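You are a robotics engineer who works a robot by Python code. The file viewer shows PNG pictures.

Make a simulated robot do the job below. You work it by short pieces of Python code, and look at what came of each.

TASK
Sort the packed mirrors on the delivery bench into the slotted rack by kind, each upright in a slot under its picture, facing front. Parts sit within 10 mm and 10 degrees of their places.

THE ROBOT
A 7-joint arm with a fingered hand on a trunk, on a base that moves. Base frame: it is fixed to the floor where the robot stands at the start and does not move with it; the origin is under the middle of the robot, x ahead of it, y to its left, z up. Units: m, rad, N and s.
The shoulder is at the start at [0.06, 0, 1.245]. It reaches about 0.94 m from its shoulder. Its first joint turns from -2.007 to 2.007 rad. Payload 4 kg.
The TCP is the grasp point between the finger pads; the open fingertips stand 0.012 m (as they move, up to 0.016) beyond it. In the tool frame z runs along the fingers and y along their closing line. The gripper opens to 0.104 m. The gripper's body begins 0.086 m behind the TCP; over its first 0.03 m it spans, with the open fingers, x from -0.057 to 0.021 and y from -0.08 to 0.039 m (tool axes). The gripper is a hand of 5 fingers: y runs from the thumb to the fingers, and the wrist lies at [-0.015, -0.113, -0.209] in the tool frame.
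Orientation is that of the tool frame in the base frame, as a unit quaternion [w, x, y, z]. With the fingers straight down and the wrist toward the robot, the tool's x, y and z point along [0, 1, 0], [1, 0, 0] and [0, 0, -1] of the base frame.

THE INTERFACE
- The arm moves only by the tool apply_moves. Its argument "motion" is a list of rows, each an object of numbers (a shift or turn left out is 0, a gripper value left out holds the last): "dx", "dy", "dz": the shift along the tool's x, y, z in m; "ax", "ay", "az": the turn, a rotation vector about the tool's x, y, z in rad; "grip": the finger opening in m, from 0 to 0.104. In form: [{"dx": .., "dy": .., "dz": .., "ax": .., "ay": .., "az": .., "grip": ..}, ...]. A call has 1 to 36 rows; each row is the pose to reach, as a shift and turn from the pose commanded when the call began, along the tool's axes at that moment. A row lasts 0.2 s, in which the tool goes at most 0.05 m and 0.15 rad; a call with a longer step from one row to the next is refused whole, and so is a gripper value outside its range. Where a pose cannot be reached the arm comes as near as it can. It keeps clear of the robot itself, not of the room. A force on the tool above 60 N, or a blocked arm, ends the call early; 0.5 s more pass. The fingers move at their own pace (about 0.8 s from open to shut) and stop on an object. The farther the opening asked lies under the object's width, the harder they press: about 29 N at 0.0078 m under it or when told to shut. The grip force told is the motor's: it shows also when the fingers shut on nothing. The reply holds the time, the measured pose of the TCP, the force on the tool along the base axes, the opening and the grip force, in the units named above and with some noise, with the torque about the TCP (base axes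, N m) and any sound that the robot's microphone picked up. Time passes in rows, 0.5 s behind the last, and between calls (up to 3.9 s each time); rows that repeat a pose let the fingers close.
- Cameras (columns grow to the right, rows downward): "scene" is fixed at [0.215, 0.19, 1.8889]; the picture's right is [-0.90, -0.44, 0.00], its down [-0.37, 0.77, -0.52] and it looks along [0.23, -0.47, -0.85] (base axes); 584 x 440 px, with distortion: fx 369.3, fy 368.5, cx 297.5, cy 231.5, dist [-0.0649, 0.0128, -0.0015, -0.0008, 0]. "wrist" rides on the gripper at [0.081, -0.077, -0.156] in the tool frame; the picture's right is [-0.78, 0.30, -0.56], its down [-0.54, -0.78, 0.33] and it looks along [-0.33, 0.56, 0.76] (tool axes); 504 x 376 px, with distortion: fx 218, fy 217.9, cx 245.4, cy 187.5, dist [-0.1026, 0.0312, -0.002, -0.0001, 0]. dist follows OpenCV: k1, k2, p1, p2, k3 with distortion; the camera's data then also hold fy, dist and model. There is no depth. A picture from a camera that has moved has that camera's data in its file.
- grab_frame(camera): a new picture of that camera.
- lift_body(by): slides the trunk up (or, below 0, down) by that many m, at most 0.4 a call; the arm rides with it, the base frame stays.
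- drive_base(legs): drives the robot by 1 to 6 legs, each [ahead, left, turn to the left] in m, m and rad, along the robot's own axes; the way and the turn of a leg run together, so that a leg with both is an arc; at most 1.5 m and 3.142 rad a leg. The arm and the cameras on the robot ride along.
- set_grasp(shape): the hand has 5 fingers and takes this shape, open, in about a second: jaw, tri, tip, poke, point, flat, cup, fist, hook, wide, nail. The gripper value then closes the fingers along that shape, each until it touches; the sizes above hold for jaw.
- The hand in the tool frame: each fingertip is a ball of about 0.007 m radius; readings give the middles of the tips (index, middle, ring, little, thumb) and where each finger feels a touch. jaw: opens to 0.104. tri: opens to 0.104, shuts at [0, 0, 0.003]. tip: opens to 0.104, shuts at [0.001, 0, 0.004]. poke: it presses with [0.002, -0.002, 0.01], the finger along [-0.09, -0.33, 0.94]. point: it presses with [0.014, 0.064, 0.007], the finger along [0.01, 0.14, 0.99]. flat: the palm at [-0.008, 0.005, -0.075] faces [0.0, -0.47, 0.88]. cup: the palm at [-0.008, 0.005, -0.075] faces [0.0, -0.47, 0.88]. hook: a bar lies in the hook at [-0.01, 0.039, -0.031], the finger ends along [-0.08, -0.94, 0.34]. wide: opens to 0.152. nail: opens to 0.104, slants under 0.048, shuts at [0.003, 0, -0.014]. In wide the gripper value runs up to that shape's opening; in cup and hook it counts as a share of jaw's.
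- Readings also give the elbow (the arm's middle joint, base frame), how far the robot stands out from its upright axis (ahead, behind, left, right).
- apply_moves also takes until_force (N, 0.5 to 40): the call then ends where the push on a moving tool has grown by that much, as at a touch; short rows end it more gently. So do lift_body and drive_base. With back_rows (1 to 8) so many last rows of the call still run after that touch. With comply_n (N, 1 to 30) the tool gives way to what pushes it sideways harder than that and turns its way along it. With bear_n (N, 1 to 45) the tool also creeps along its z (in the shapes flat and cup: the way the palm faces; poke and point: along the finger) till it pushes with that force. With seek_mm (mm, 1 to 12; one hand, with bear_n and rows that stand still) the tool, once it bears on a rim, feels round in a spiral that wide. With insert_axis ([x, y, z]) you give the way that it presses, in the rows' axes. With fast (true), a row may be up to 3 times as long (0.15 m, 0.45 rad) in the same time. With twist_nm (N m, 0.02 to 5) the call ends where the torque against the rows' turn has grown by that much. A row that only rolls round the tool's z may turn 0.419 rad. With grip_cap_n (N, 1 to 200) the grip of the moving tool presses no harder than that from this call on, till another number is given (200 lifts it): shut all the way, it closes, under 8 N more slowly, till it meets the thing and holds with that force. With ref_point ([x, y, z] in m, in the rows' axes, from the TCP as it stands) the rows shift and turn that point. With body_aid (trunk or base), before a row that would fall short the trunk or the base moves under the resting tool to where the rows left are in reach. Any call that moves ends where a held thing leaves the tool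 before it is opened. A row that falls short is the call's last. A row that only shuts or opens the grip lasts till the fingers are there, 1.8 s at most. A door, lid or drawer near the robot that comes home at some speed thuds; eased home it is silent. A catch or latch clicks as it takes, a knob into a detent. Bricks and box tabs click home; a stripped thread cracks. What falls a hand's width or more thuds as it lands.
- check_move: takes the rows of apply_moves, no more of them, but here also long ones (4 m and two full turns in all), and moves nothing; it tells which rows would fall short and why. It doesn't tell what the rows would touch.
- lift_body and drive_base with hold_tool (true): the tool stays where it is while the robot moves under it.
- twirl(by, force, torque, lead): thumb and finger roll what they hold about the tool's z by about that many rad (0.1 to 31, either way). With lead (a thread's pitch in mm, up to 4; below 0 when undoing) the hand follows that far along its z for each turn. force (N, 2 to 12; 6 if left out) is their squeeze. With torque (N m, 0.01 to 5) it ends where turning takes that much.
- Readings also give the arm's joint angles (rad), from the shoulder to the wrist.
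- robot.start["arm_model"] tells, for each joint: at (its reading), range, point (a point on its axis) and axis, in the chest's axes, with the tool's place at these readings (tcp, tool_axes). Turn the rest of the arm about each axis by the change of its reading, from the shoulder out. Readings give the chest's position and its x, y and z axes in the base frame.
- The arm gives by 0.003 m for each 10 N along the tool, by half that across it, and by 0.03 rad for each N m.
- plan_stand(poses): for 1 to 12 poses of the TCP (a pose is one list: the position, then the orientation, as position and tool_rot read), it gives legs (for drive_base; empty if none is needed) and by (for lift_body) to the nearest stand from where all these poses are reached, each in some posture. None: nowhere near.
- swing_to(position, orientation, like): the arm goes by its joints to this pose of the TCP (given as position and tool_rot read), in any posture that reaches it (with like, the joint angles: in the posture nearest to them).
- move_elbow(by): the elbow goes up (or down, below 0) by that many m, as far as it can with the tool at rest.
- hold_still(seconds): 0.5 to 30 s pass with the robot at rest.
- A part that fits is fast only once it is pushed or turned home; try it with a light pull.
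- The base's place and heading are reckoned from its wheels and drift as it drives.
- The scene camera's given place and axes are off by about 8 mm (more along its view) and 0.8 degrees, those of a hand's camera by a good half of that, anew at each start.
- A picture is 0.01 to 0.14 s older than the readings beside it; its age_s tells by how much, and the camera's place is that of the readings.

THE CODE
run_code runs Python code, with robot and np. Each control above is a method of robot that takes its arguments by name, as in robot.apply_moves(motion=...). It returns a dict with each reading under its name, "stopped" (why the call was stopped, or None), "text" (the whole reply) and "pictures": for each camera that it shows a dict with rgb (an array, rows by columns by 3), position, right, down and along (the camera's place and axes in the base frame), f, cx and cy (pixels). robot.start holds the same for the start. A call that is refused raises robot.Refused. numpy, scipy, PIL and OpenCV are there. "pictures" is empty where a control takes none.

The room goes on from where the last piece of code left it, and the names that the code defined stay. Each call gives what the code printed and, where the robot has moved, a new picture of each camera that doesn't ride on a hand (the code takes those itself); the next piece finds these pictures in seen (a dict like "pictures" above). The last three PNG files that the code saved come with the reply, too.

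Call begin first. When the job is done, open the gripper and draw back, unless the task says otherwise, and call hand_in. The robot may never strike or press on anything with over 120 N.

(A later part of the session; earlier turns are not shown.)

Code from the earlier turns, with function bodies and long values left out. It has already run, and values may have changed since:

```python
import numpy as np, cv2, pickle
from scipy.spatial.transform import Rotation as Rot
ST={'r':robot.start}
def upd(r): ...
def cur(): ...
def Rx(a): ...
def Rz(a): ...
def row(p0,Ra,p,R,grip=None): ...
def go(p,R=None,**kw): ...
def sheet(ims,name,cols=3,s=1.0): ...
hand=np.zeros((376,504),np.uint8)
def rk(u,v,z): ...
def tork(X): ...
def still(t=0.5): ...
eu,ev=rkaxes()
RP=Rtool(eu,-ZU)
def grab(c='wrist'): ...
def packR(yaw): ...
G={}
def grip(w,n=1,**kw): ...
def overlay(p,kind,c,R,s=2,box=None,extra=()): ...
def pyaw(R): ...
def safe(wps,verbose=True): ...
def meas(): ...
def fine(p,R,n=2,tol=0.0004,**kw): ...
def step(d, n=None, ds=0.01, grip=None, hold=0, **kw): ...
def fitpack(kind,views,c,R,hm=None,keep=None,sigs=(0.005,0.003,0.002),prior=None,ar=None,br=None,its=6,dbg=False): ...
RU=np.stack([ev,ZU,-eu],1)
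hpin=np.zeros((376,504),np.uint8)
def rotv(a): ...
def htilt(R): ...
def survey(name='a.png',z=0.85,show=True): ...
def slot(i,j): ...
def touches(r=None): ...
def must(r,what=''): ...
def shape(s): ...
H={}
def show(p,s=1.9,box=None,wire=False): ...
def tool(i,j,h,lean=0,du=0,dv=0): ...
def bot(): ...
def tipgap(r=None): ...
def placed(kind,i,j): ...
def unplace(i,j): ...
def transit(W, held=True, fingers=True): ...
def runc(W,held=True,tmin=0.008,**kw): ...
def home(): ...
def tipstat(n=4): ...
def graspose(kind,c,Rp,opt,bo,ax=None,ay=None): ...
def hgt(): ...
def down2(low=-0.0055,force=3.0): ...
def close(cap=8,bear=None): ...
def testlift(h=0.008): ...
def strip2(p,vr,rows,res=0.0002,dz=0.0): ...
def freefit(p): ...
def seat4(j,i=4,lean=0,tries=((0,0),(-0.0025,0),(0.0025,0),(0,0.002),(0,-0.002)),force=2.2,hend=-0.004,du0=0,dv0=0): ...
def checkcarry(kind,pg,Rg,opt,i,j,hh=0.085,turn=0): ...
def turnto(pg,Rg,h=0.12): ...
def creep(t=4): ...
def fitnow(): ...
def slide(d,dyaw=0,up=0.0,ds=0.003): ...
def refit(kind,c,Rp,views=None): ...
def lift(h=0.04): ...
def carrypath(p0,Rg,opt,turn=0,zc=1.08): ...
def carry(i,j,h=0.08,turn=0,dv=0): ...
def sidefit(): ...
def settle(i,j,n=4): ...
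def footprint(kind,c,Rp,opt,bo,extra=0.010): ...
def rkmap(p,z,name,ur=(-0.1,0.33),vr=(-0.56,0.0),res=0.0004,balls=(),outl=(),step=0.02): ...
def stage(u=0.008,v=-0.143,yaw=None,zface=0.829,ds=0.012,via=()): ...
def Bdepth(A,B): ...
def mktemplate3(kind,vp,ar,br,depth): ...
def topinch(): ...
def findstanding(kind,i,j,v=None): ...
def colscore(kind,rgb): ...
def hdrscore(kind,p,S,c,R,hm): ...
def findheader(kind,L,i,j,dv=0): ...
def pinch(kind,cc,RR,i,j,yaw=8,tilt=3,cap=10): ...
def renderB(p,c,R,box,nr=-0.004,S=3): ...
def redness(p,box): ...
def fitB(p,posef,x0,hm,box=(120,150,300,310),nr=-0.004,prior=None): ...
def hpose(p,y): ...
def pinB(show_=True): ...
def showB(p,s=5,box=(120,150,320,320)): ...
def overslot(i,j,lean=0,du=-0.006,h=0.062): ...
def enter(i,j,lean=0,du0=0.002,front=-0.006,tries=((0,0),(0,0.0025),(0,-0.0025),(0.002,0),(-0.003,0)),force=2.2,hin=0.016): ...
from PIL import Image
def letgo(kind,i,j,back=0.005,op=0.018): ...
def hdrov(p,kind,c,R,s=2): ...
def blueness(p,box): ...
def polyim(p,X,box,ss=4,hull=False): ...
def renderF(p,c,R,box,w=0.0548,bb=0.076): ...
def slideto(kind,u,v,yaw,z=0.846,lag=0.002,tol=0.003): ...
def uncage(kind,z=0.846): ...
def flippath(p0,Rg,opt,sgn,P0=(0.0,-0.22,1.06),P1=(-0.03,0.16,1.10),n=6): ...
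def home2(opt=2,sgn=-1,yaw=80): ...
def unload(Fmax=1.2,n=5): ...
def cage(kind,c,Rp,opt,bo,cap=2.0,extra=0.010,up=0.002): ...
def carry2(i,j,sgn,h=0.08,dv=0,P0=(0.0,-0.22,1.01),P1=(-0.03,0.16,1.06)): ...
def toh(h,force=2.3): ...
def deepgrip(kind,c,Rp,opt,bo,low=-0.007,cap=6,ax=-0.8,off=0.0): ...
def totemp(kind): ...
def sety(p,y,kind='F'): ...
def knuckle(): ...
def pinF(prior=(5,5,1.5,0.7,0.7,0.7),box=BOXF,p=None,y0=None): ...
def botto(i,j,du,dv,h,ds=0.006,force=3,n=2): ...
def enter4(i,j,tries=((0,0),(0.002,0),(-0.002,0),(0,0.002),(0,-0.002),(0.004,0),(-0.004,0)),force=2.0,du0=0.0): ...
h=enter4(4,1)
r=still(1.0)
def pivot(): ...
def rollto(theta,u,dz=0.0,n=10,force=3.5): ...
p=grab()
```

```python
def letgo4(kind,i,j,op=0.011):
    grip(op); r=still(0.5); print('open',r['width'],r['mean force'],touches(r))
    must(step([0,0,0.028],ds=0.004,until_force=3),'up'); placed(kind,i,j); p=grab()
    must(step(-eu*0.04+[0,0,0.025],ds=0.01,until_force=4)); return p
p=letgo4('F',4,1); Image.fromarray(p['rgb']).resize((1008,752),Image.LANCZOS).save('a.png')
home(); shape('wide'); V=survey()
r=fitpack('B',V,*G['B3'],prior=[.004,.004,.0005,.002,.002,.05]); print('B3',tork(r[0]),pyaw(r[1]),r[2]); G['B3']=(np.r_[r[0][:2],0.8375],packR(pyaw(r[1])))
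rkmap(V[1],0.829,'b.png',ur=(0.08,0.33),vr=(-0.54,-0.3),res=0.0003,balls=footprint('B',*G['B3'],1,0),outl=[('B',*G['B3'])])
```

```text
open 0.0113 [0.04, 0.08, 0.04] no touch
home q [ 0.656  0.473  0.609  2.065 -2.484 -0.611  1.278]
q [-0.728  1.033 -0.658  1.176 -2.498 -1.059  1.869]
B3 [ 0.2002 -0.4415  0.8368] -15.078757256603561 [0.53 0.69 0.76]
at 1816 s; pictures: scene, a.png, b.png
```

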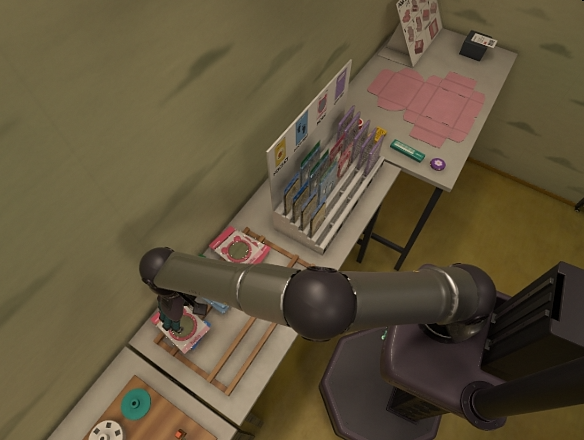

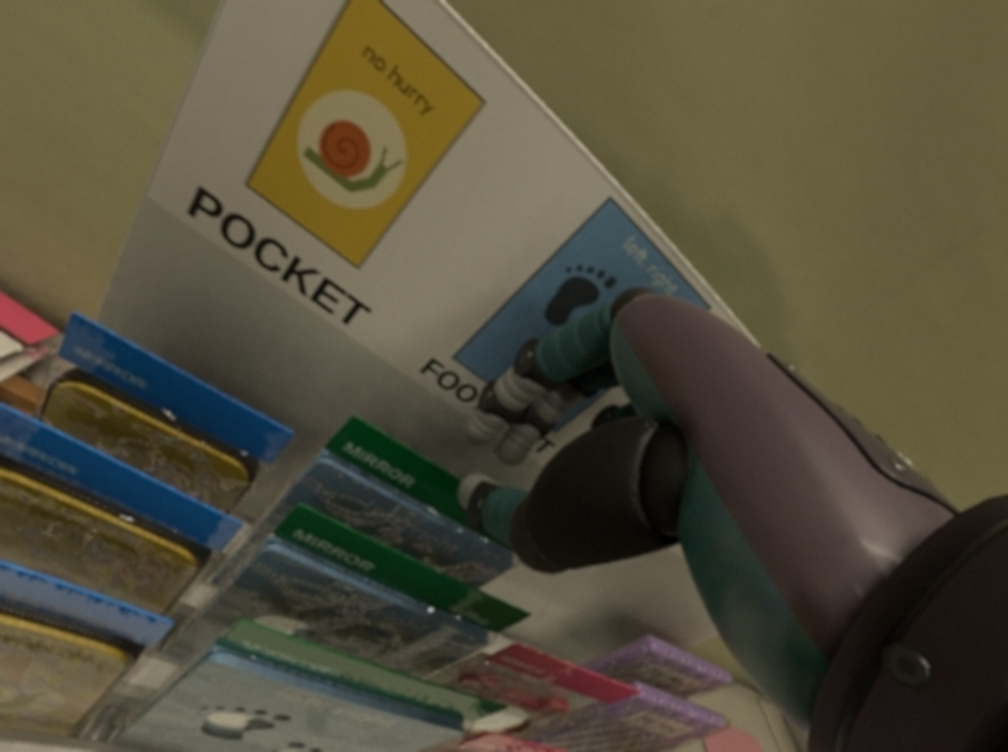

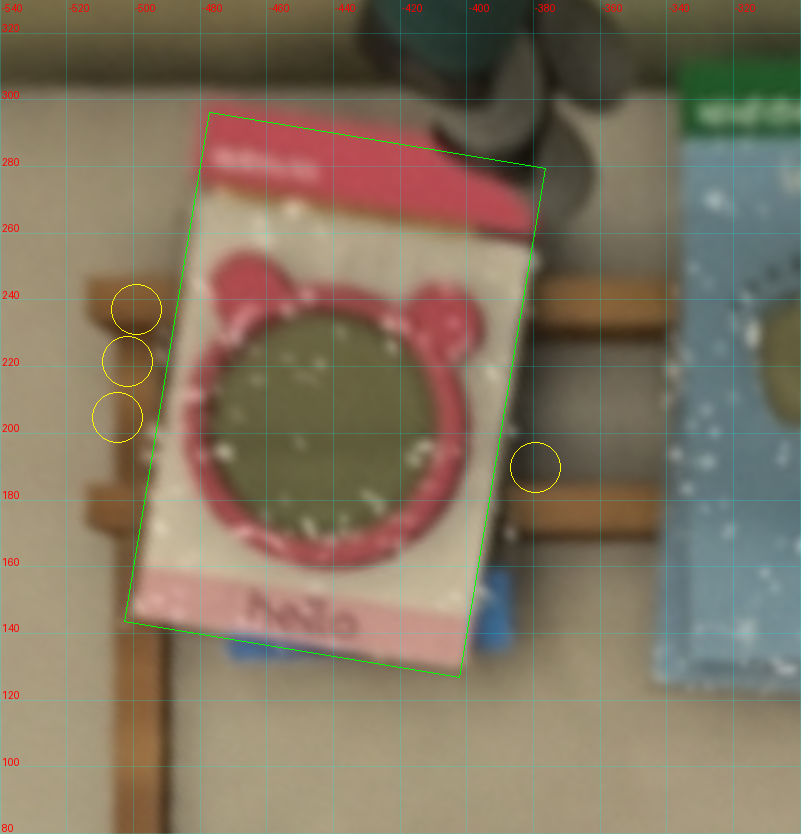

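```python
c,Rp=G['B3']; pg,Rg=graspose('B',c,Rp,1,0.003); turnto(pg,Rg); checkcarry('B',pg,Rg,1,0,1,hh=0.069)
c,Rp=refit('B',c,Rp)[:2]; print(tork(c),pyaw(Rp))
deepgrip('B',c,Rp,1,0.003,low=-0.005,ax=-0.3)
```

```text
q [-0.319  1.26  -0.291  0.902 -2.012 -0.997  1.457]
carry: every row is in reach margin 0.24 clear []
refit [ 0.0007  0.0004 -0.0001] -15.1 [0.72]
[ 0.2009 -0.442   0.8375] -15.09700679984526
  q [-0.32  1.3  -0.29  0.88 -2.01 -0.98  1.46] m 0.85 e 0.000 jump 0.04 (0.065, 'wall', 2) elb [-0.08 -0.28  1.33]
  q [-0.29  1.53 -0.26  0.71 -1.98 -0.92  1.41] m 0.68 e 0.000 jump 0.06 (0.065, 'wall', 2) elb [-0.07 -0.28  1.26]
gap 0.1118
down: h -0.0044 free no touch [-0.1, 0.0, 0.4]
h -0.0049
closed h -0.0038 6.4 [-0.15, 0.1, 1.9] None
  tips: i ctr 3.5 touch -1.1 (dy -6.8); m ctr 4.0 touch 4.0 (dy -6.4); r ctr 0.1 touch -0.2 (dy -5.6); t ctr 0.9 touch -1.8 (dy 7.8) F [-0.5 -0.3  2.8] gap 0.1020
  tips: i ctr 3.7 touch 3.1 (dy -5.7); m ctr 4.1 touch 3.9 (dy -7.0); r ctr 0.9 touch 0.9 (dy -7.1); t ctr 0.9 touch -1.2 (dy 7.2) F [-0.1 -0.1 -0.8] gap 0.1009
  tips: i ctr 3.9 touch 4.8 (dy -4.5); m ctr 4.1 touch 3.8 (dy -5.8); r ctr 1.0 touch 0.0 (dy -6.2); t ctr 0.9 touch -1.2 (dy 6.8) F [-0.4 -0.3 -0.6] gap 0.1002
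inhand [ 0.0032  0.     -0.0018] -> [ 0.0047 -0.0027 -0.0005] rot [ 9.6 -1.5 -0.2] [0.65]
at 1839 s; pictures: scene, a.png
```

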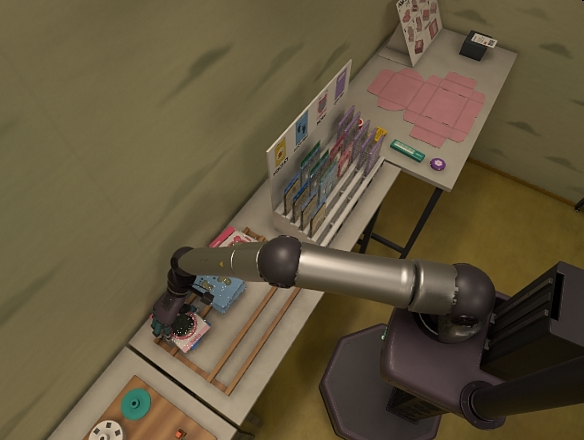

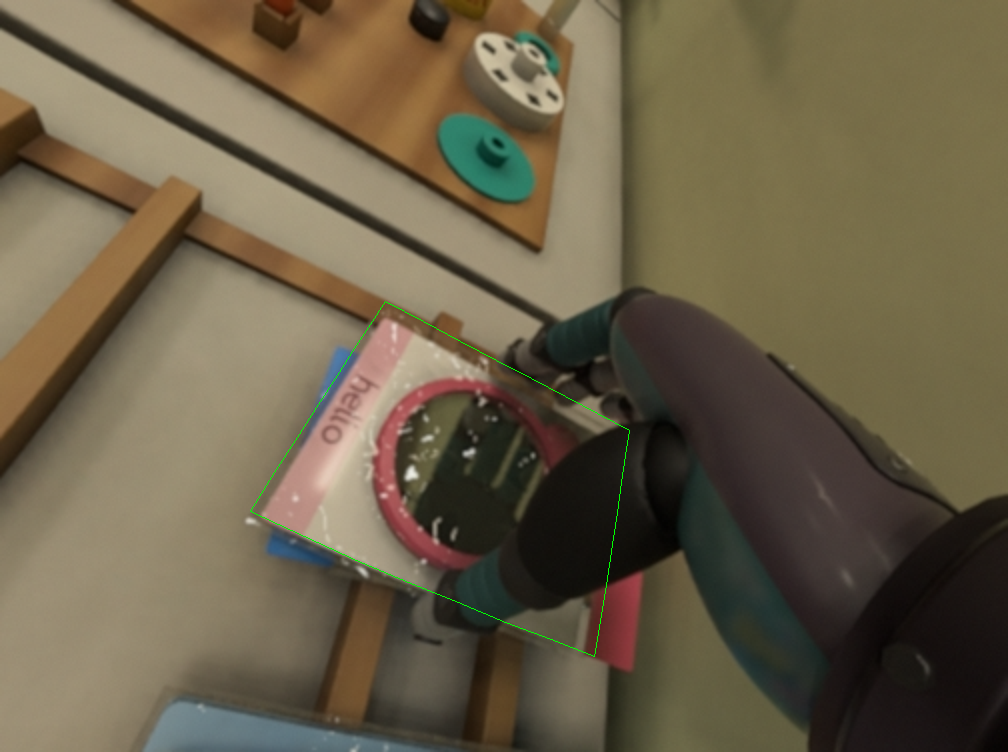

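```python
step([0,0,-0.010],ds=0.002,until_force=2.0); print(hgt()); grip(0.112); step([0,0,0.015],ds=0.006); still(0.5)
p=grab(); c,Rp,q=fitpack('B',[p],H['c'],H['Rp'],prior=[.004,.004,.0003,.002,.002,.05]); print(tork(c),pyaw(Rp),q); c=np.r_[c[:2],0.8375]; Rp=packR(pyaw(Rp))
deepgrip('B',c,Rp,1,-0.002,low=-0.007,ax=-0.5)
```

```text
0.002609959955294561
[ 0.1991 -0.4384  0.8375] -15.493145401442112 [0.73]
  q [-0.32  1.27 -0.29  0.94 -2.   -0.96  1.43] m 0.79 e 0.000 jump 0.07 (0.066, 'wall', 2) elb [-0.08 -0.28  1.34]
  q [-0.29  1.5  -0.25  0.78 -1.96 -0.89  1.37] m 0.74 e 0.000 jump 0.06 (0.072, 'wall', 2) elb [-0.07 -0.28  1.26]
gap 0.1116
down: h -0.0063 free no touch [0.0, 0.4, -0.3]
h -0.0068
closed h -0.0061 6.6 [-0.09, 0.36, 1.95] None
  tips: i ctr 4.1 touch -2.9 (dy -7.5); m ctr 3.1 touch 2.9 (dy -5.8); r ctr 0.0 touch -0.1 (dy -6.9); t ctr -0.3 touch -5.0 (dy 6.4) F [0.2 0.4 2.8] gap 0.1009
  tips: i ctr 4.2 touch -3.0 (dy -8.1); m ctr 3.5 touch 4.4 (dy -5.6); r ctr -0.1 touch 0.3 (dy -5.3); t ctr 0.8 touch -5.3 (dy 6.9) F [ 0.2 -0.3 -0.7] gap 0.1018
  tips: i ctr 4.0 touch -2.6 (dy -7.8); m ctr 4.2 touch 4.3 (dy -5.7); r ctr -0.1 touch -0.2 (dy -5.4); t ctr 0.8 touch -4.3 (dy 7.6) F [ 0.   0.2 -0.5] gap 0.1016
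inhand [-0.0004  0.     -0.0062] -> [-0.0014 -0.0033 -0.0058] rot [ 2.8 -0.5 -0.5] [0.71]
at 1864 s; pictures: scene, a.png
```

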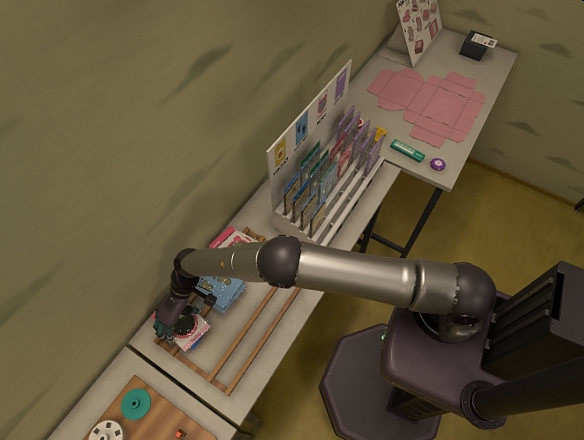

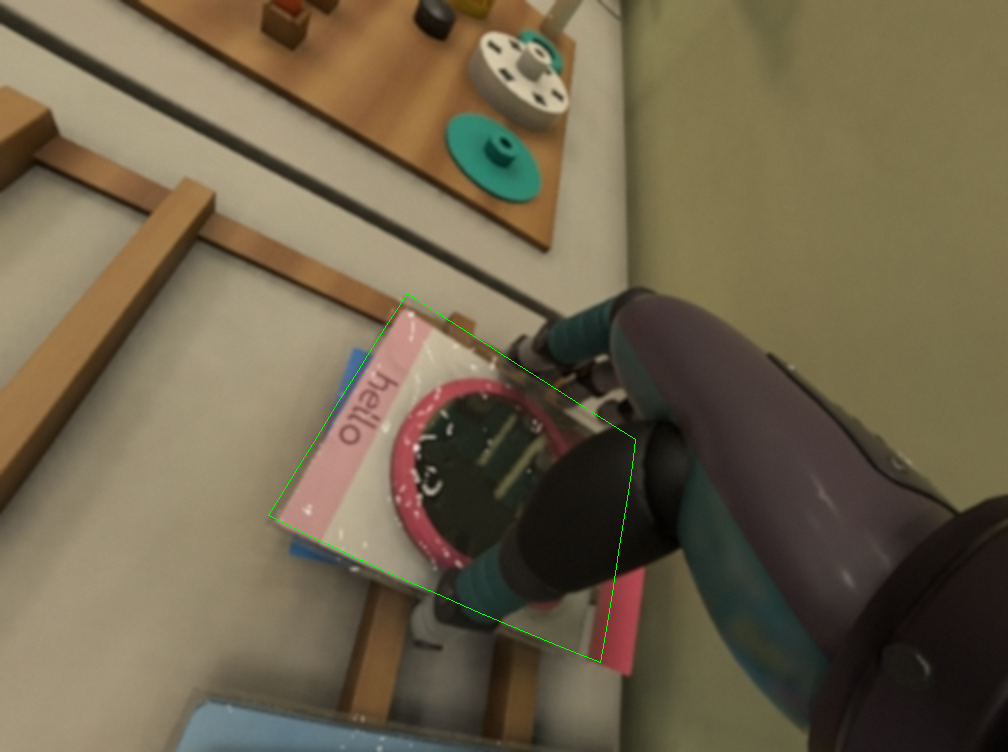

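```python
lift(); p=carry(0,1); tp,tR=meas(); overlay(p,'B',tp+tR@H['HC'],tR@H['HR']).save('a.png'); print(bot()-slot(0,1)); safe([tool(0,1,0.04),tool(0,1,-0.003)])
```

```text
inhand [-0.0014 -0.0033 -0.0058] -> [-0.0014 -0.0035 -0.0062] rot [-1.3  0.3 -0.1] [0.73]
touch: [[0.0066, 0.0466, -0.0017], [-0.0119, 0.0467, 0.0033], [-0.0286, 0.0473, 0.0004], -, [0.0004, -0.0555, -0.0037]] [-0.1, -0.2, 0.0]
inhand [-0.0014 -0.0033 -0.0058] -> [ 0.     -0.0033 -0.0064] rot [-0.8 -0.3  0.3] [0.57]
  tips: i ctr 4.3 touch -2.6 (dy -7.2); m ctr 4.4 touch 3.6 (dy -5.5); r ctr 0.7 touch 1.4 (dy -6.3); t ctr 0.9 touch -1.8 (dy 6.3) F [ 0.2  0.2 -0.2] gap 0.1012
[-0.0077  0.0009  0.0773]
  q [ 1.15  1.45 -0.13  1.38 -1.71 -1.68 -1.23] m 0.32 e 0.000 jump 0.05 (0.063, 'table', 0) elb [-0.22  0.16  1.28]
  q [ 1.16  1.57 -0.12  1.27 -1.71 -1.67 -1.24] m 0.34 e 0.000 jump 0.06 (0.047, 'w0', 2) elb [-0.22  0.17  1.24]
  check: every row is in reach
at 1876 s; pictures: scene, a.png
```

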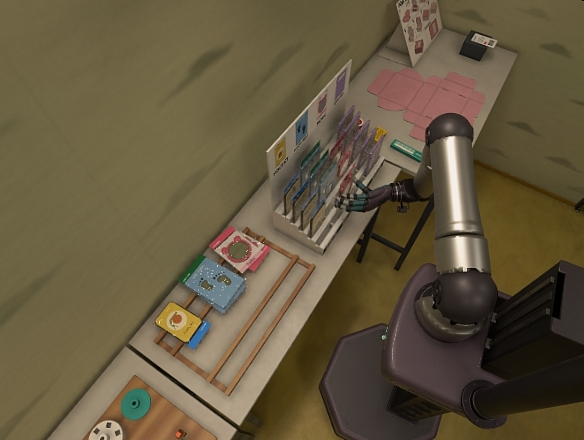

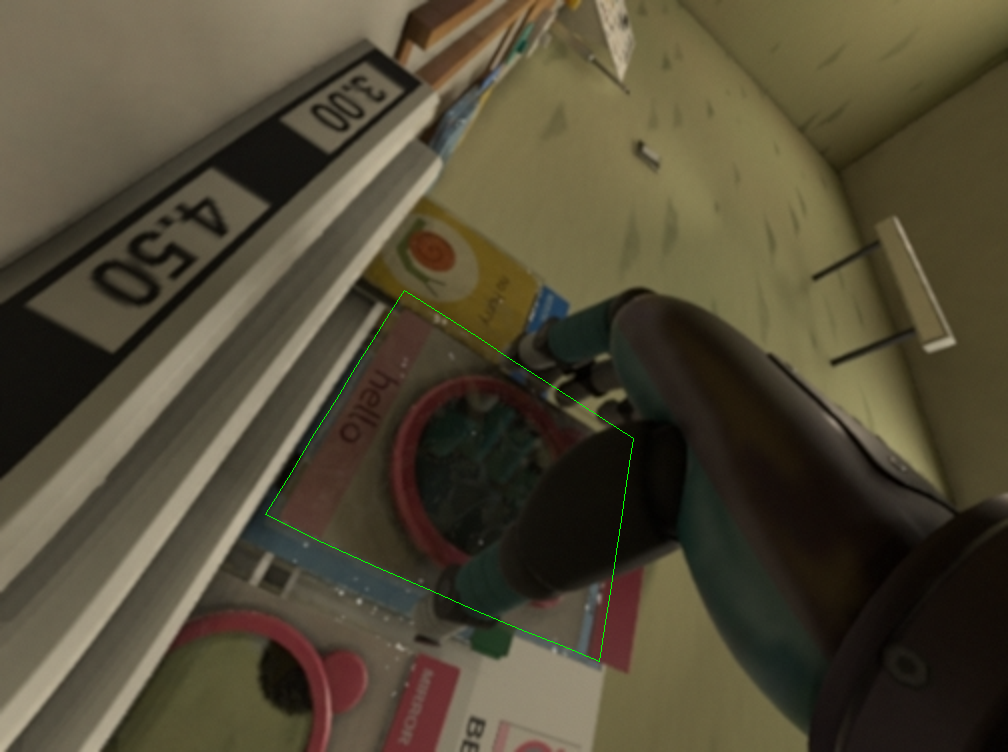

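```python
cc,RR=totemp('B')
```

```text
fine stopped stopped in row 2: the held thing left the tool; the commanded pose is now the measured one
at mouth [0.0011 0.0017 0.0391]
seat [ 0.0009 -0.0004 -0.0014] stopped [-0.96, 0.62, 2.34] no touch
open 0.1132 no touch
standing: pivot [-0.0117  0.1492  0.956 ] rot [8.4 1.3 0. ] [0.39 0.47]
header: lean -3.3 dv 0.0121 dz -0.0007 score 0.09 pivot [0.0072 0.1743 0.9566]
at 1907 s; pictures: scene, a.png
```

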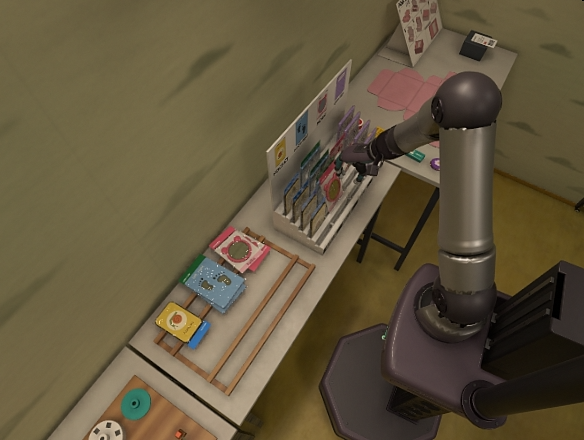

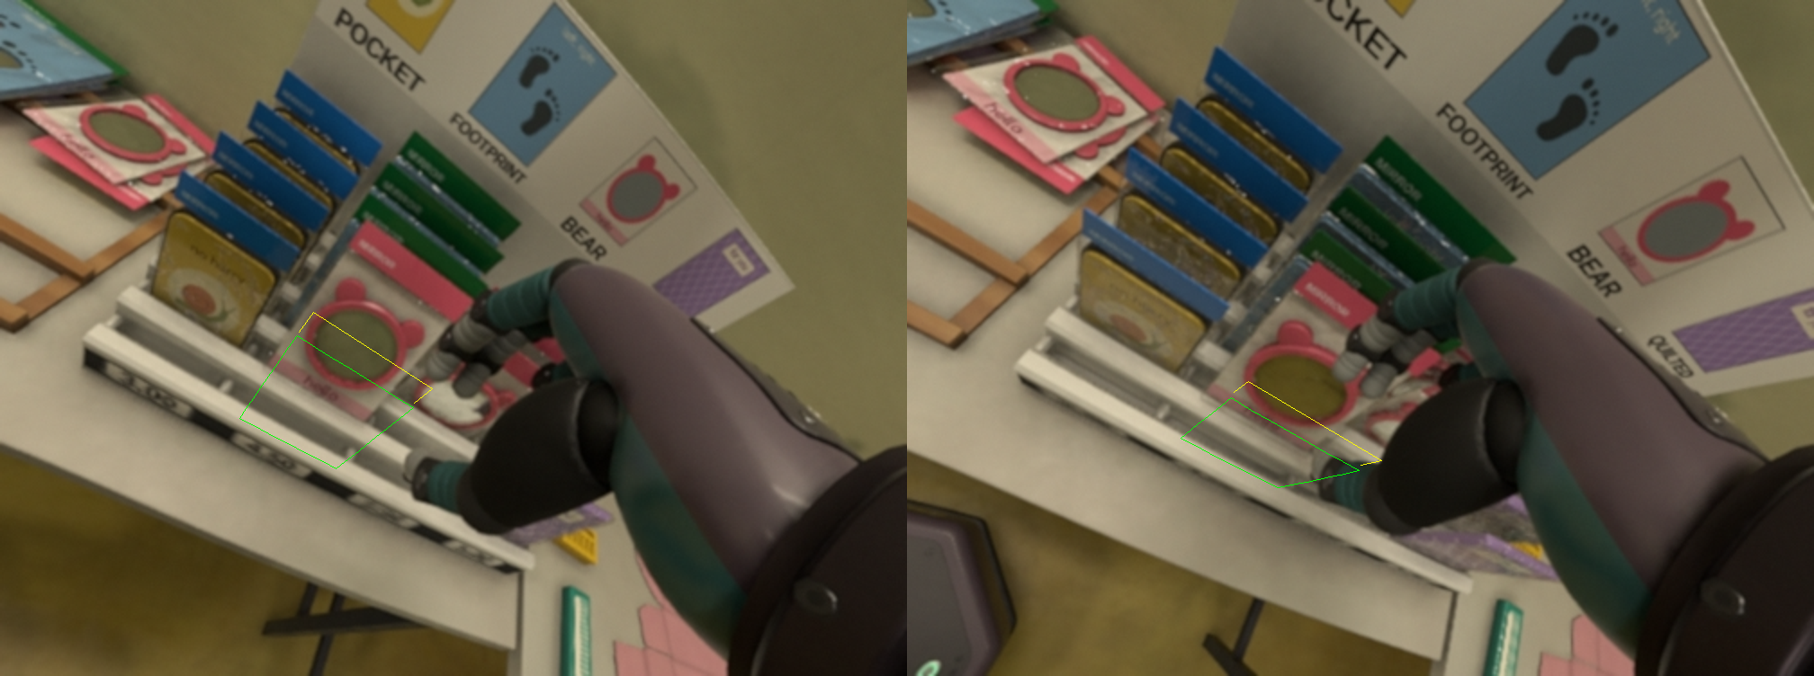

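```python
unplace(0,1)
L=ST['L']+[]
for P,R in [(rk(-0.09,0.20,1.02),rotv(30)@RP),(rk(-0.08,0.28,1.05),rotv(20)@Rz(15)@RP)]:
    runc([(P+[0,0,0.02],R),(P,R)],held=False); still(); L.append(grab())
R0_=RU@Rx(-18); c0_=rk(0.016,0.165,0.8625)-R0_@np.array([0,-0.066,-0.0085])
cb,Rb,q=fitpack('B',L,c0_,R0_,hm=hpin|hand,sigs=(0.008,0.005,0.003,0.0018),prior=[.006,.004,.004,.15,.05,.03]); print(q)
for nm,pt in [('botback',[0,-0.066,-0.0085]),('botfront',[0,-0.066,0]),('BL',[-0.051,-0.066,0]),('BR',[0.051,-0.066,0]),('ctr',[0,0,0]),('L',[-0.051,0,0]),('top',[0,0.089,-0.00425])]: print(nm,tork(cb+Rb@pt))
print(np.degrees(cv2.Rodrigues(RU.T@Rb)[0].ravel()).round(1))
sheet([hdrov(p,'B',cb,Rb) for p in L[2:]],'a.png',cols=2,s=0.95)
```

```text
[0.66 0.57 0.67 0.63]
botback [0.0204 0.1657 0.8647]
botfront [0.0124 0.1654 0.8677]
BL [0.0148 0.1144 0.8674]
BR [0.0101 0.2163 0.868 ]
ctr [0.0356 0.1661 0.9295]
L [0.038  0.1151 0.9292]
top [0.0709 0.1672 1.0113]
[-20.6  -2.7  -0.2]
at 1912 s; pictures: scene, a.png
```

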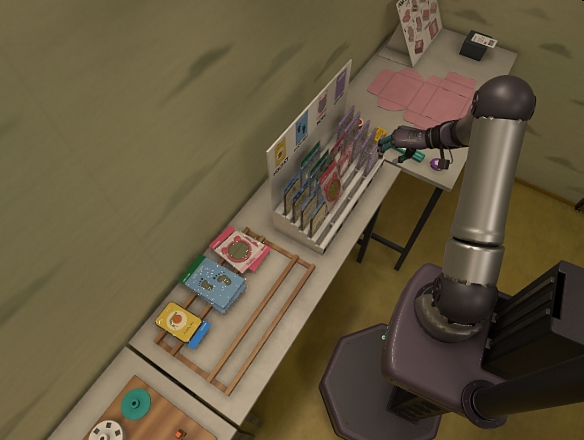

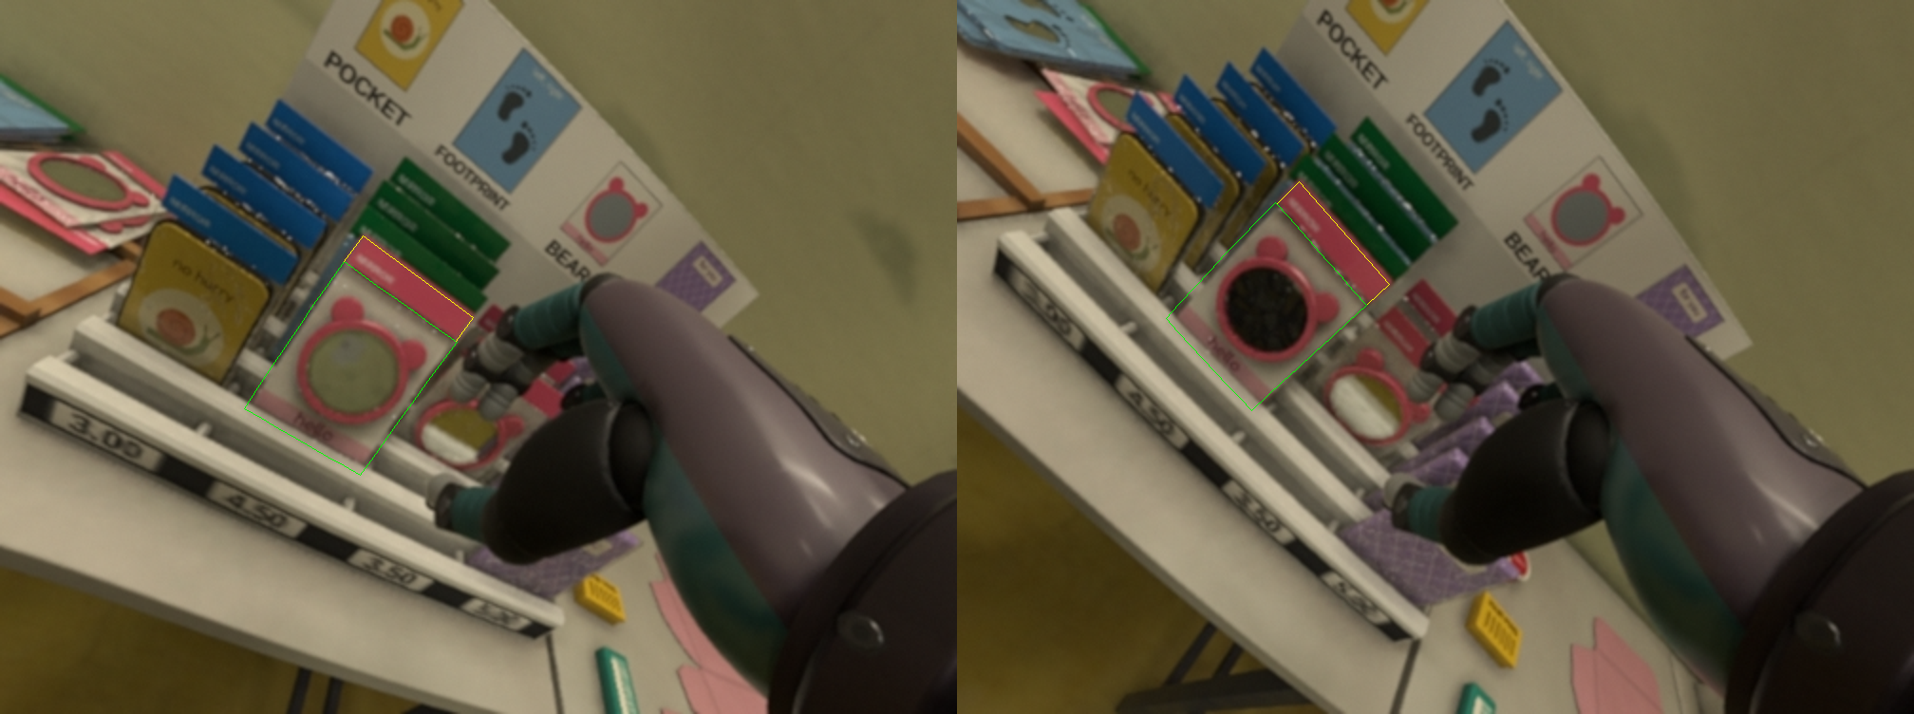

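```python
pg,Rg=graspose('B',cb,Rb,1,-0.002,ax=-0.8,ay=4); print(tork(pg),Rg.T@Rb,Rg.T@(cb-pg))
n_=Rb[:,2]
W=[(rk(-0.09,0.2,1.10),rotv(20)@RP),(rk(-0.08,0.17,1.06),Rg),(pg+0.06*n_,Rg)]
safe(W+[(pg-0.008*n_,Rg)]); print(transit(W,False))
runc(W[:2],held=False); shape('wide'); grip(0.112); runc(W[2:],held=False,ds=0.015); fine(pg+0.045*n_,Rg); still()
p=grab(); c2,R2,q=fitpack('B',[p],cb,Rb,prior=[.003,.002,.002,.03,.02,.02]); print(q,Rb.T@(c2-cb),np.degrees(cv2.Rodrigues(Rb.T@R2)[0].ravel()).round(1)); overlay(p,'B',c2,R2).save('a.png'); print(tipgap())
```

```text
[0.0349 0.1661 0.9276] [[ 0.001  -0.9976  0.0697]
 [-0.9999 -0.      0.014 ]
 [-0.0139 -0.0698 -0.9975]] [-0.002   0.     -0.0001]
  q [ 1.2   0.52 -0.16  2.01 -1.63 -0.99  0.74] m 0.64 e 0.000 jump 0.10 (0.189, 'p21', 2) elb [-0.31  0.02  1.54]
  q [ 1.34  0.86 -0.05  1.78 -2.03 -1.47 -0.85] m 0.54 e 0.000 jump 0.12 (0.193, 'p21', 2) elb [-0.3   0.11  1.47]
  q [ 1.26  1.17  0.01  1.6  -1.93 -1.33 -0.93] m 0.57 e 0.000 jump 0.06 (0.112, 'p10', 2) elb [-0.26  0.16  1.38]
  q [ 1.18  1.27  0.06  1.44 -1.87 -1.27 -0.85] m 0.70 e 0.000 jump 0.06 (0.053, 'p21', 2) elb [-0.23  0.16  1.34]
  check: every row is in reach
[(0.115, 'p22'), (0.12, 'p10'), (0.047, 'p10')]
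[0.59] [ 0.0018 -0.0003  0.0019] [ 1.6  1.1 -0.1]
0.11314999999999999
at 1922 s; pictures: scene, a.png
```

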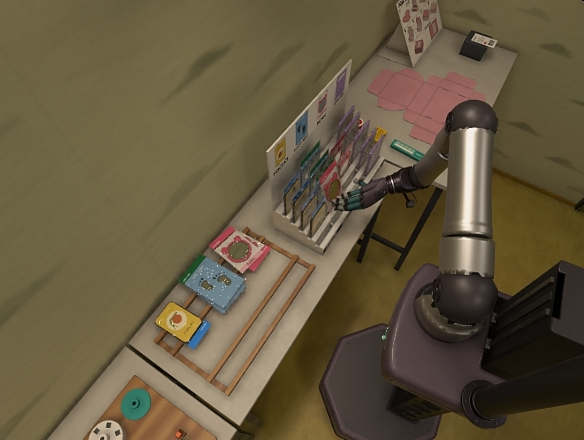

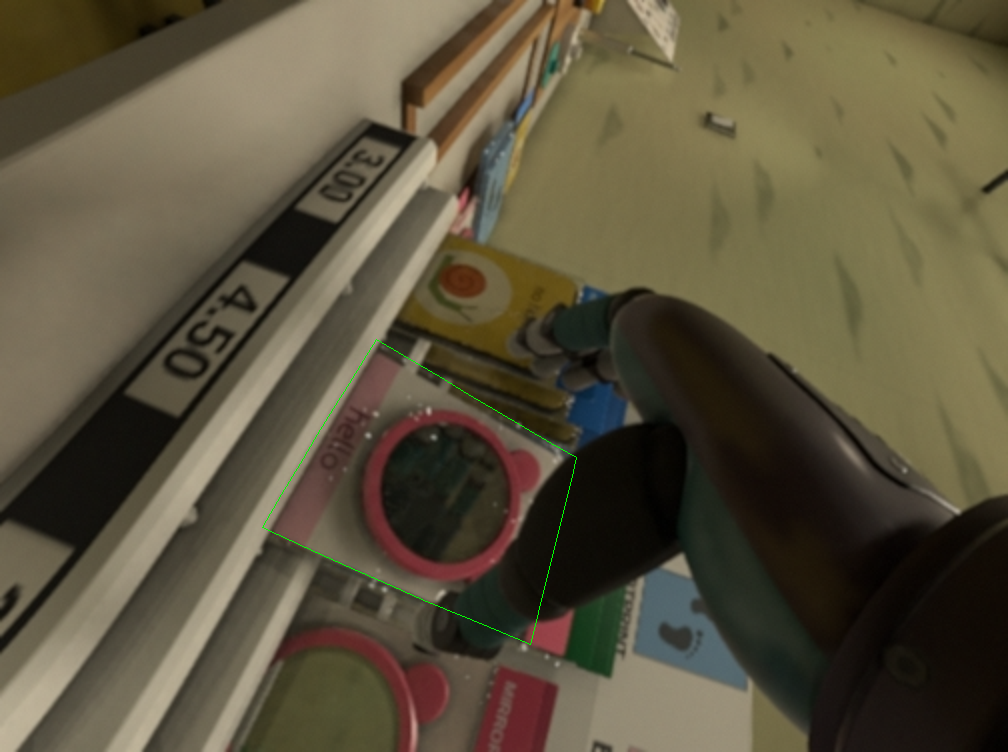

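```python
cb=(cb+c2)/2+Rb@[0.0005,0,0]; Rb=Rot.from_matrix([Rb,R2]).mean().as_matrix(); n_=Rb[:,2]
pg,Rg=graspose('B',cb,Rb,1,-0.002,ax=-0.8,ay=4)
must(go(pg+0.02*n_,Rg,ds=0.006,until_force=2.5)); fine(pg+0.02*n_,Rg,until_force=2.5)
r=step(-0.0275*n_,ds=0.002,until_force=2.0); print(r['stopped'],r['contact_force'],touches(r)); r=still(0.6); tp,tR=meas(); print(tR.T@(cb-tp),r['mean force'],touches(r))
p=grab(); c2,R2,q=fitpack('B',[p],cb,Rb,prior=[.003,.002,.002,.03,.02,.02]); print(q,Rb.T@(c2-cb),np.degrees(cv2.Rodrigues(Rb.T@R2)[0].ravel()).round(1)); overlay(p,'B',c2,R2).save('a.png')
```

```text
None [0.1, -0.3, 1.0] touch: [-, [-0.0111, 0.0769, -0.0146], -, -, -]
[-0.0007  0.0002 -0.0076] [-0.04, -0.11, -0.23] no touch
[0.54] [ 0.0005 -0.0012  0.0009] [-0.7  1.  -0.1]
at 1929 s; pictures: scene, a.png
```

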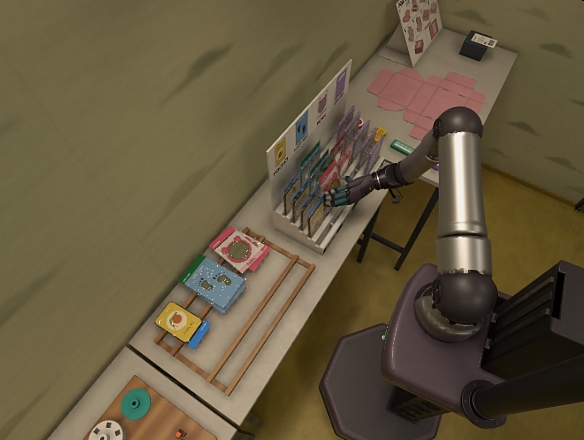

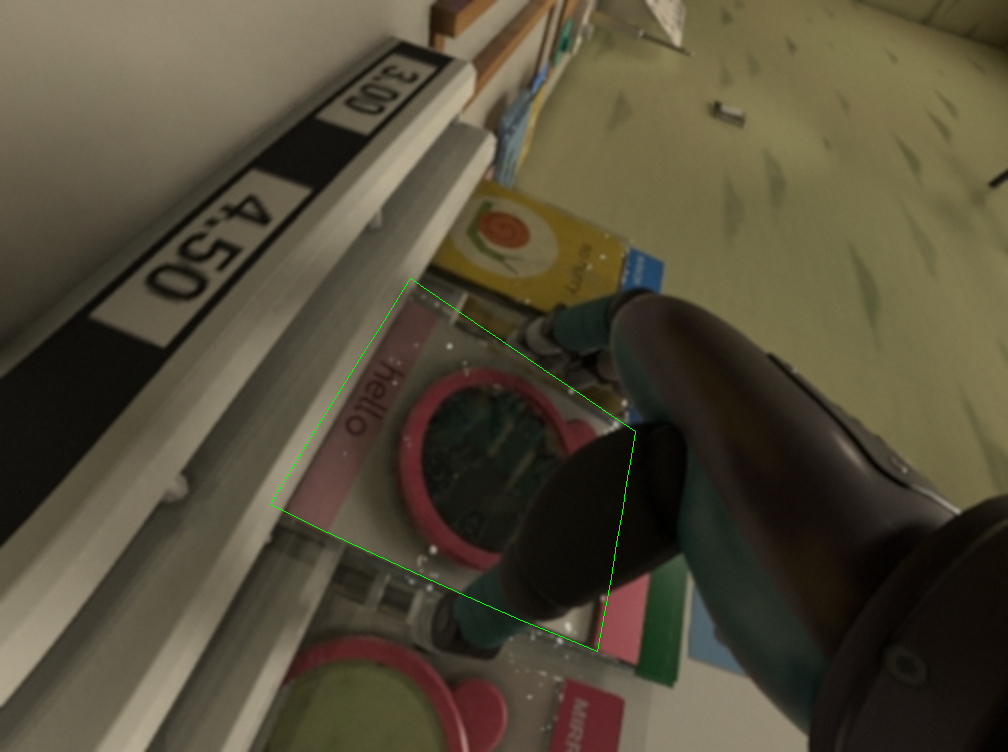

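```python
r=grip(0.085,1,grip_cap_n=5.5); tipstat(2); tp,tR=meas()
H.clear(); H.update(kind='B',opt=1,HC=tR.T@(cb-tp),HR=tR.T@Rb); H['HC0']=H['HC'].copy(); H['HR0']=H['HR'].copy()
p=sidefit(); tp,tR=meas(); overlay(p,'B',tp+tR@H['HC'],tR@H['HR']).save('a.png'); print(bot()-slot(0,1))
```

```text
tips: i ctr 3.8 touch -5.5 (dy -5.8); m ctr 3.7 touch 2.9 (dy -5.8); r ctr -0.3 touch 0.1 (dy -5.8); t ctr 0.6 touch -2.7 (dy 5.6) F [ 0.1 -0.2 -0.8] gap 0.0998
inhand [-0.0008  0.0003 -0.0076] -> [ 0.0002 -0.0031 -0.0071] rot [-0.2  0.2  0.1] [0.54]
[0.016  0.0081 0.0517]
at 1931 s; pictures: scene, a.png
```

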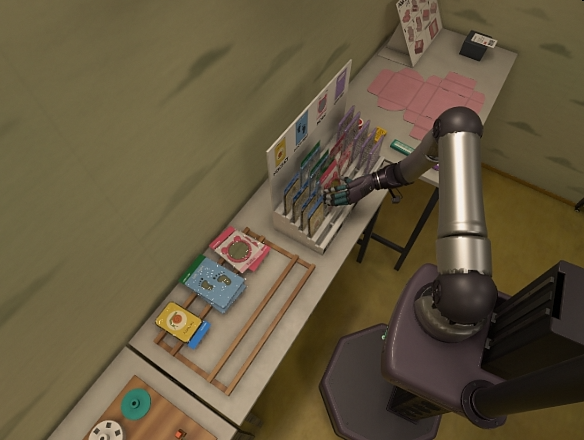

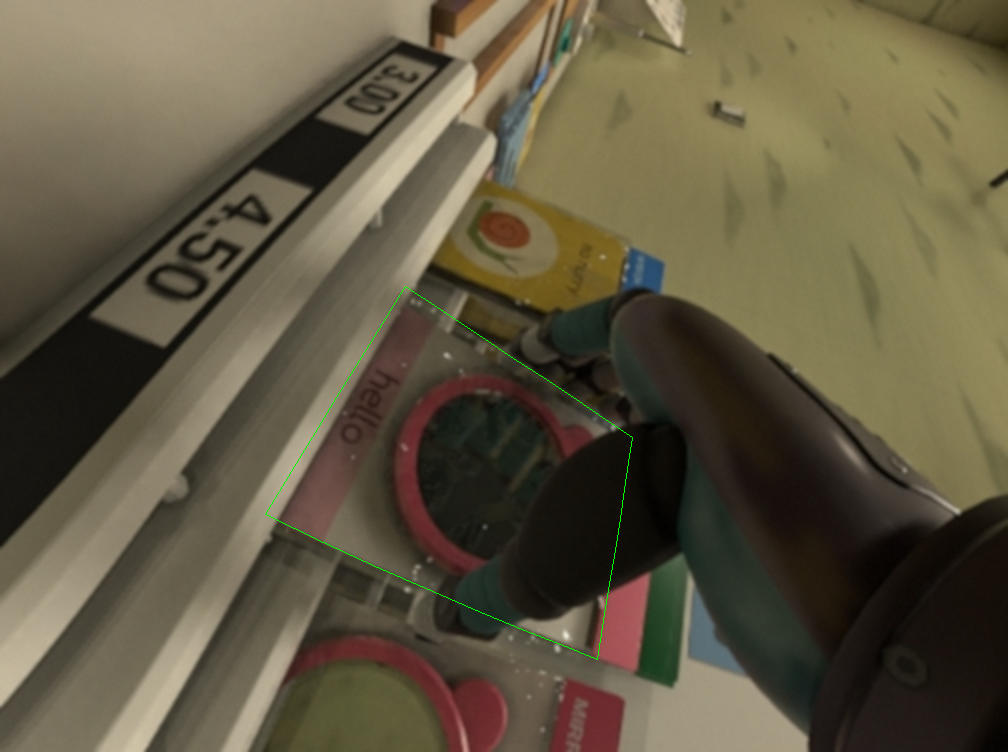

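```python
H['HC0']=H['HC'].copy(); H['HR0']=H['HR'].copy()
def mv(T,ds=0.004,da=0.04,force=3):
    r=go(*T,ds=ds,da=da,until_force=force)
    if r['stopped']: raise RuntimeError(r['stopped'])
    return r
must(step([0,0,0.005]-eu*0.002,ds=0.002,until_force=3))
mv(tool(0,1,0.058,-8,0.004,0.007)); mv(tool(0,1,0.056,0,-0.005,0.004)); still(0.5); tipstat(2); p=sidefit(); tp,tR=meas(); overlay(p,'B',tp+tR@H['HC'],tR@H['HR']).save('a.png'); print(bot()-slot(0,1))
```

```text
tips: i ctr 2.6 touch -4.8 (dy -6.3); m ctr 3.7 touch 2.9 (dy -6.0); r ctr -0.2 touch 0.2 (dy -5.2); t ctr 0.6 touch -3.2 (dy 6.4) F [-0.6 -0.2 -0.8] gap 0.1007
inhand [ 0.0002 -0.0031 -0.0071] -> [ 0.0004 -0.0026 -0.0089] rot [-0.1 -0.   0.5] [0.6]
[-0.0049  0.005   0.057 ]
at 1937 s; pictures: scene, a.png
```

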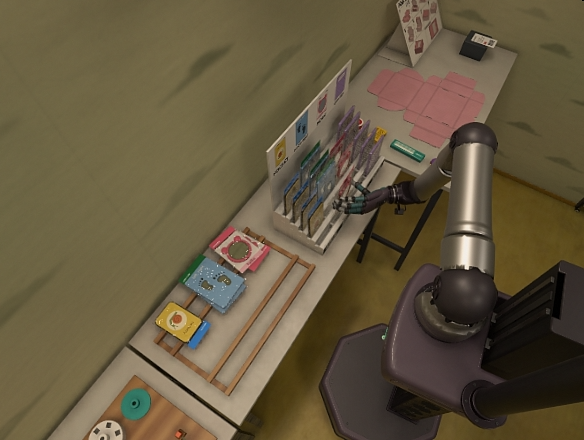

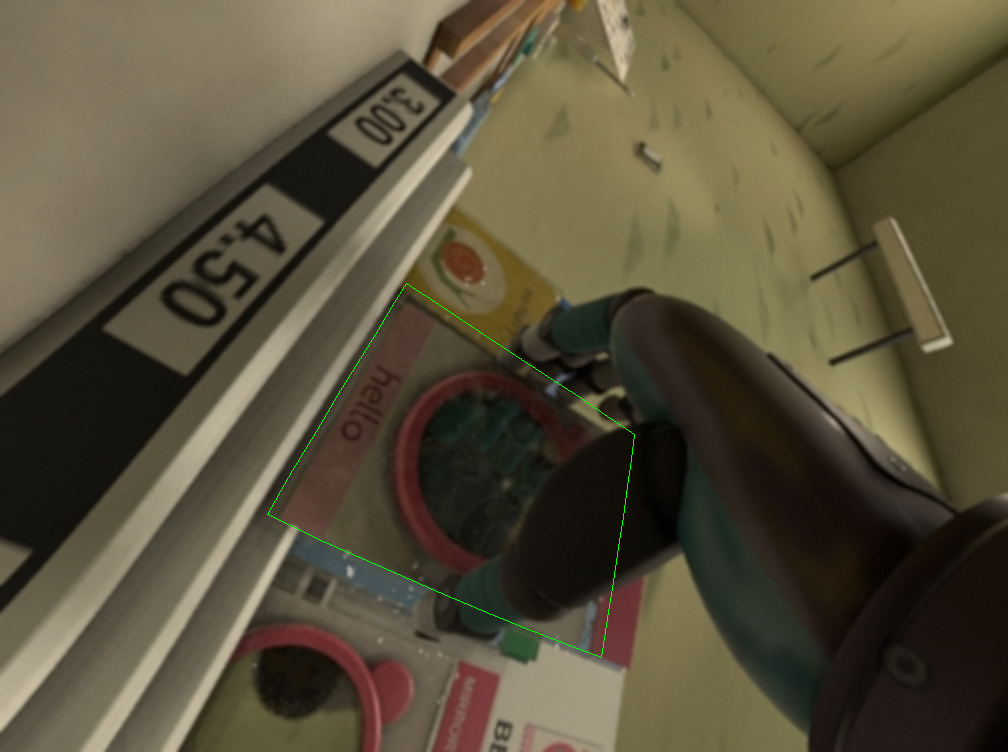

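```python
def seat2(i,j,dv=0,lean=0,front=-0.007,duin=-0.0005,tries=((0,0),(0,0.002),(0,-0.002),(0.002,0),(-0.002,0))):
    def chkheld(r,tag):
        if r['stopped'] and 'left the tool' in r['stopped']: raise RuntimeError(tag+': '+r['stopped'])
    r=go(*tool(i,j,0.057,lean,front,dv),ds=0.006,da=0.04,until_force=3); chkheld(r,'a'); still(0.5)
    e=slot(i,j)+[front,dv,0.040]-bot(); r=step(eu*e[0]+ev*e[1]+[0,0,e[2]],ds=0.003,until_force=2); chkheld(r,'b')
    if r['stopped']: raise RuntimeError('touch on the way down %s %s'%(bot()-slot(i,j),r['contact_force']))
    for du,d2 in tries:
        e=slot(i,j)+[duin+du,dv+d2,0.038]-bot(); r=step(eu*e[0]+ev*e[1]+[0,0,e[2]],ds=0.002,until_force=2.5); chkheld(r,'c'); b0=bot()-slot(i,j)
        r=step([0,0,0.02-b0[2]],ds=0.0015,until_force=2.0); chkheld(r,'d'); b=bot()-slot(i,j); print('try',du,d2,b0,'->',b,'stopped' if r['stopped'] else 'free',r['contact_force'])
        if b[2]<0.024: break
        step([0,0,0.039-b[2]],n=2)
    else: raise RuntimeError('not in')
    for k in range(3):
        r=step([0,0,-0.005-b[2]],ds=0.002,until_force=2.3); chkheld(r,'e'); b=bot()-slot(i,j); r2=still(0.5); print('seat',b,'stopped' if r['stopped'] else 'no stop',r2['mean force'],touches(r2))
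        if b[2]<0.004 or r2['mean force'][2]>0.5: break
    return b[2]
h=seat2(0,1,dv=0.002); p=grab(); tp,tR=meas(); overlay(p,'B',tp+tR@H['HC'],tR@H['HR']).save('a.png')
```

```text
try 0 0 [-0.0012  0.0032  0.0392] -> [-0.0001  0.0032  0.0297] stopped [-0.3, -0.8, 0.0]
try 0 0.002 [-0.0014  0.0041  0.0388] -> [-0.0002  0.0049  0.0281] stopped [0.2, 0.0, -0.4]
try 0 -0.002 [ 0.0002 -0.0003  0.0365] -> [0.0001 0.0005 0.0275] stopped [-0.1, -0.1, 0.5]
try 0.002 0 [0.0031 0.0018 0.0354] -> [0.002  0.0019 0.0279] stopped [-0.1, -0.5, -0.3]
try -0.002 0 [-0.0032  0.0021  0.0391] -> [-0.0019  0.0028  0.0274] stopped [1.2, 0.1, 0.1]
Traceback (most recent call last):
  File "code213", line 17, in <module>
    h=seat2(0,1,dv=0.002); p=grab(); tp,tR=meas(); overlay(p,'B',tp+tR@H['HC'],tR@H['HR']).save('a.png')
  File "code213", line 12, in seat2
    else: raise RuntimeError('not in')
          ^^^^^^^^^^^^^^^^^^^^^^^^^^^^
RuntimeError: not in
at 1960 s; pictures: scene
```

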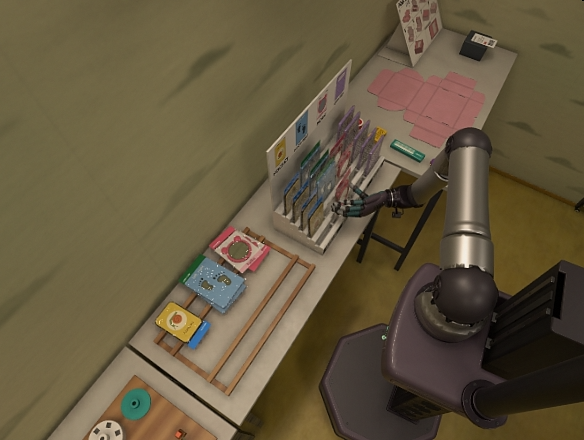

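```python
tipstat(2); p=sidefit(); tp,tR=meas(); overlay(p,'B',tp+tR@H['HC'],tR@H['HR']).save('a.png'); print(bot()-slot(0,1)); print(np.degrees(cv2.Rodrigues(RU.T@tR@H['HR'])[0].ravel()).round(1))
r=show(p,wire=True)
if r is not None: r.save('b.png')
```

```text
tips: i ctr 3.0 touch -2.4 (dy -4.4); m ctr 5.2 touch 5.0 (dy -4.9); r ctr -2.0 touch -1.8 (dy -6.0); t ctr 1.1 touch -1.7 (dy 6.4) F [ 0.2 -0.7 -0.3] gap 0.0992
inhand [ 0.0002 -0.0031 -0.0071] -> [-0.     -0.0031 -0.0077] rot [-5.9  0.2 -0.3] [0.58]
[-0.0072  0.0019  0.0406]
[-5.5  0.2 -0.9]
at 1961 s; pictures: scene, a.png, b.png
```

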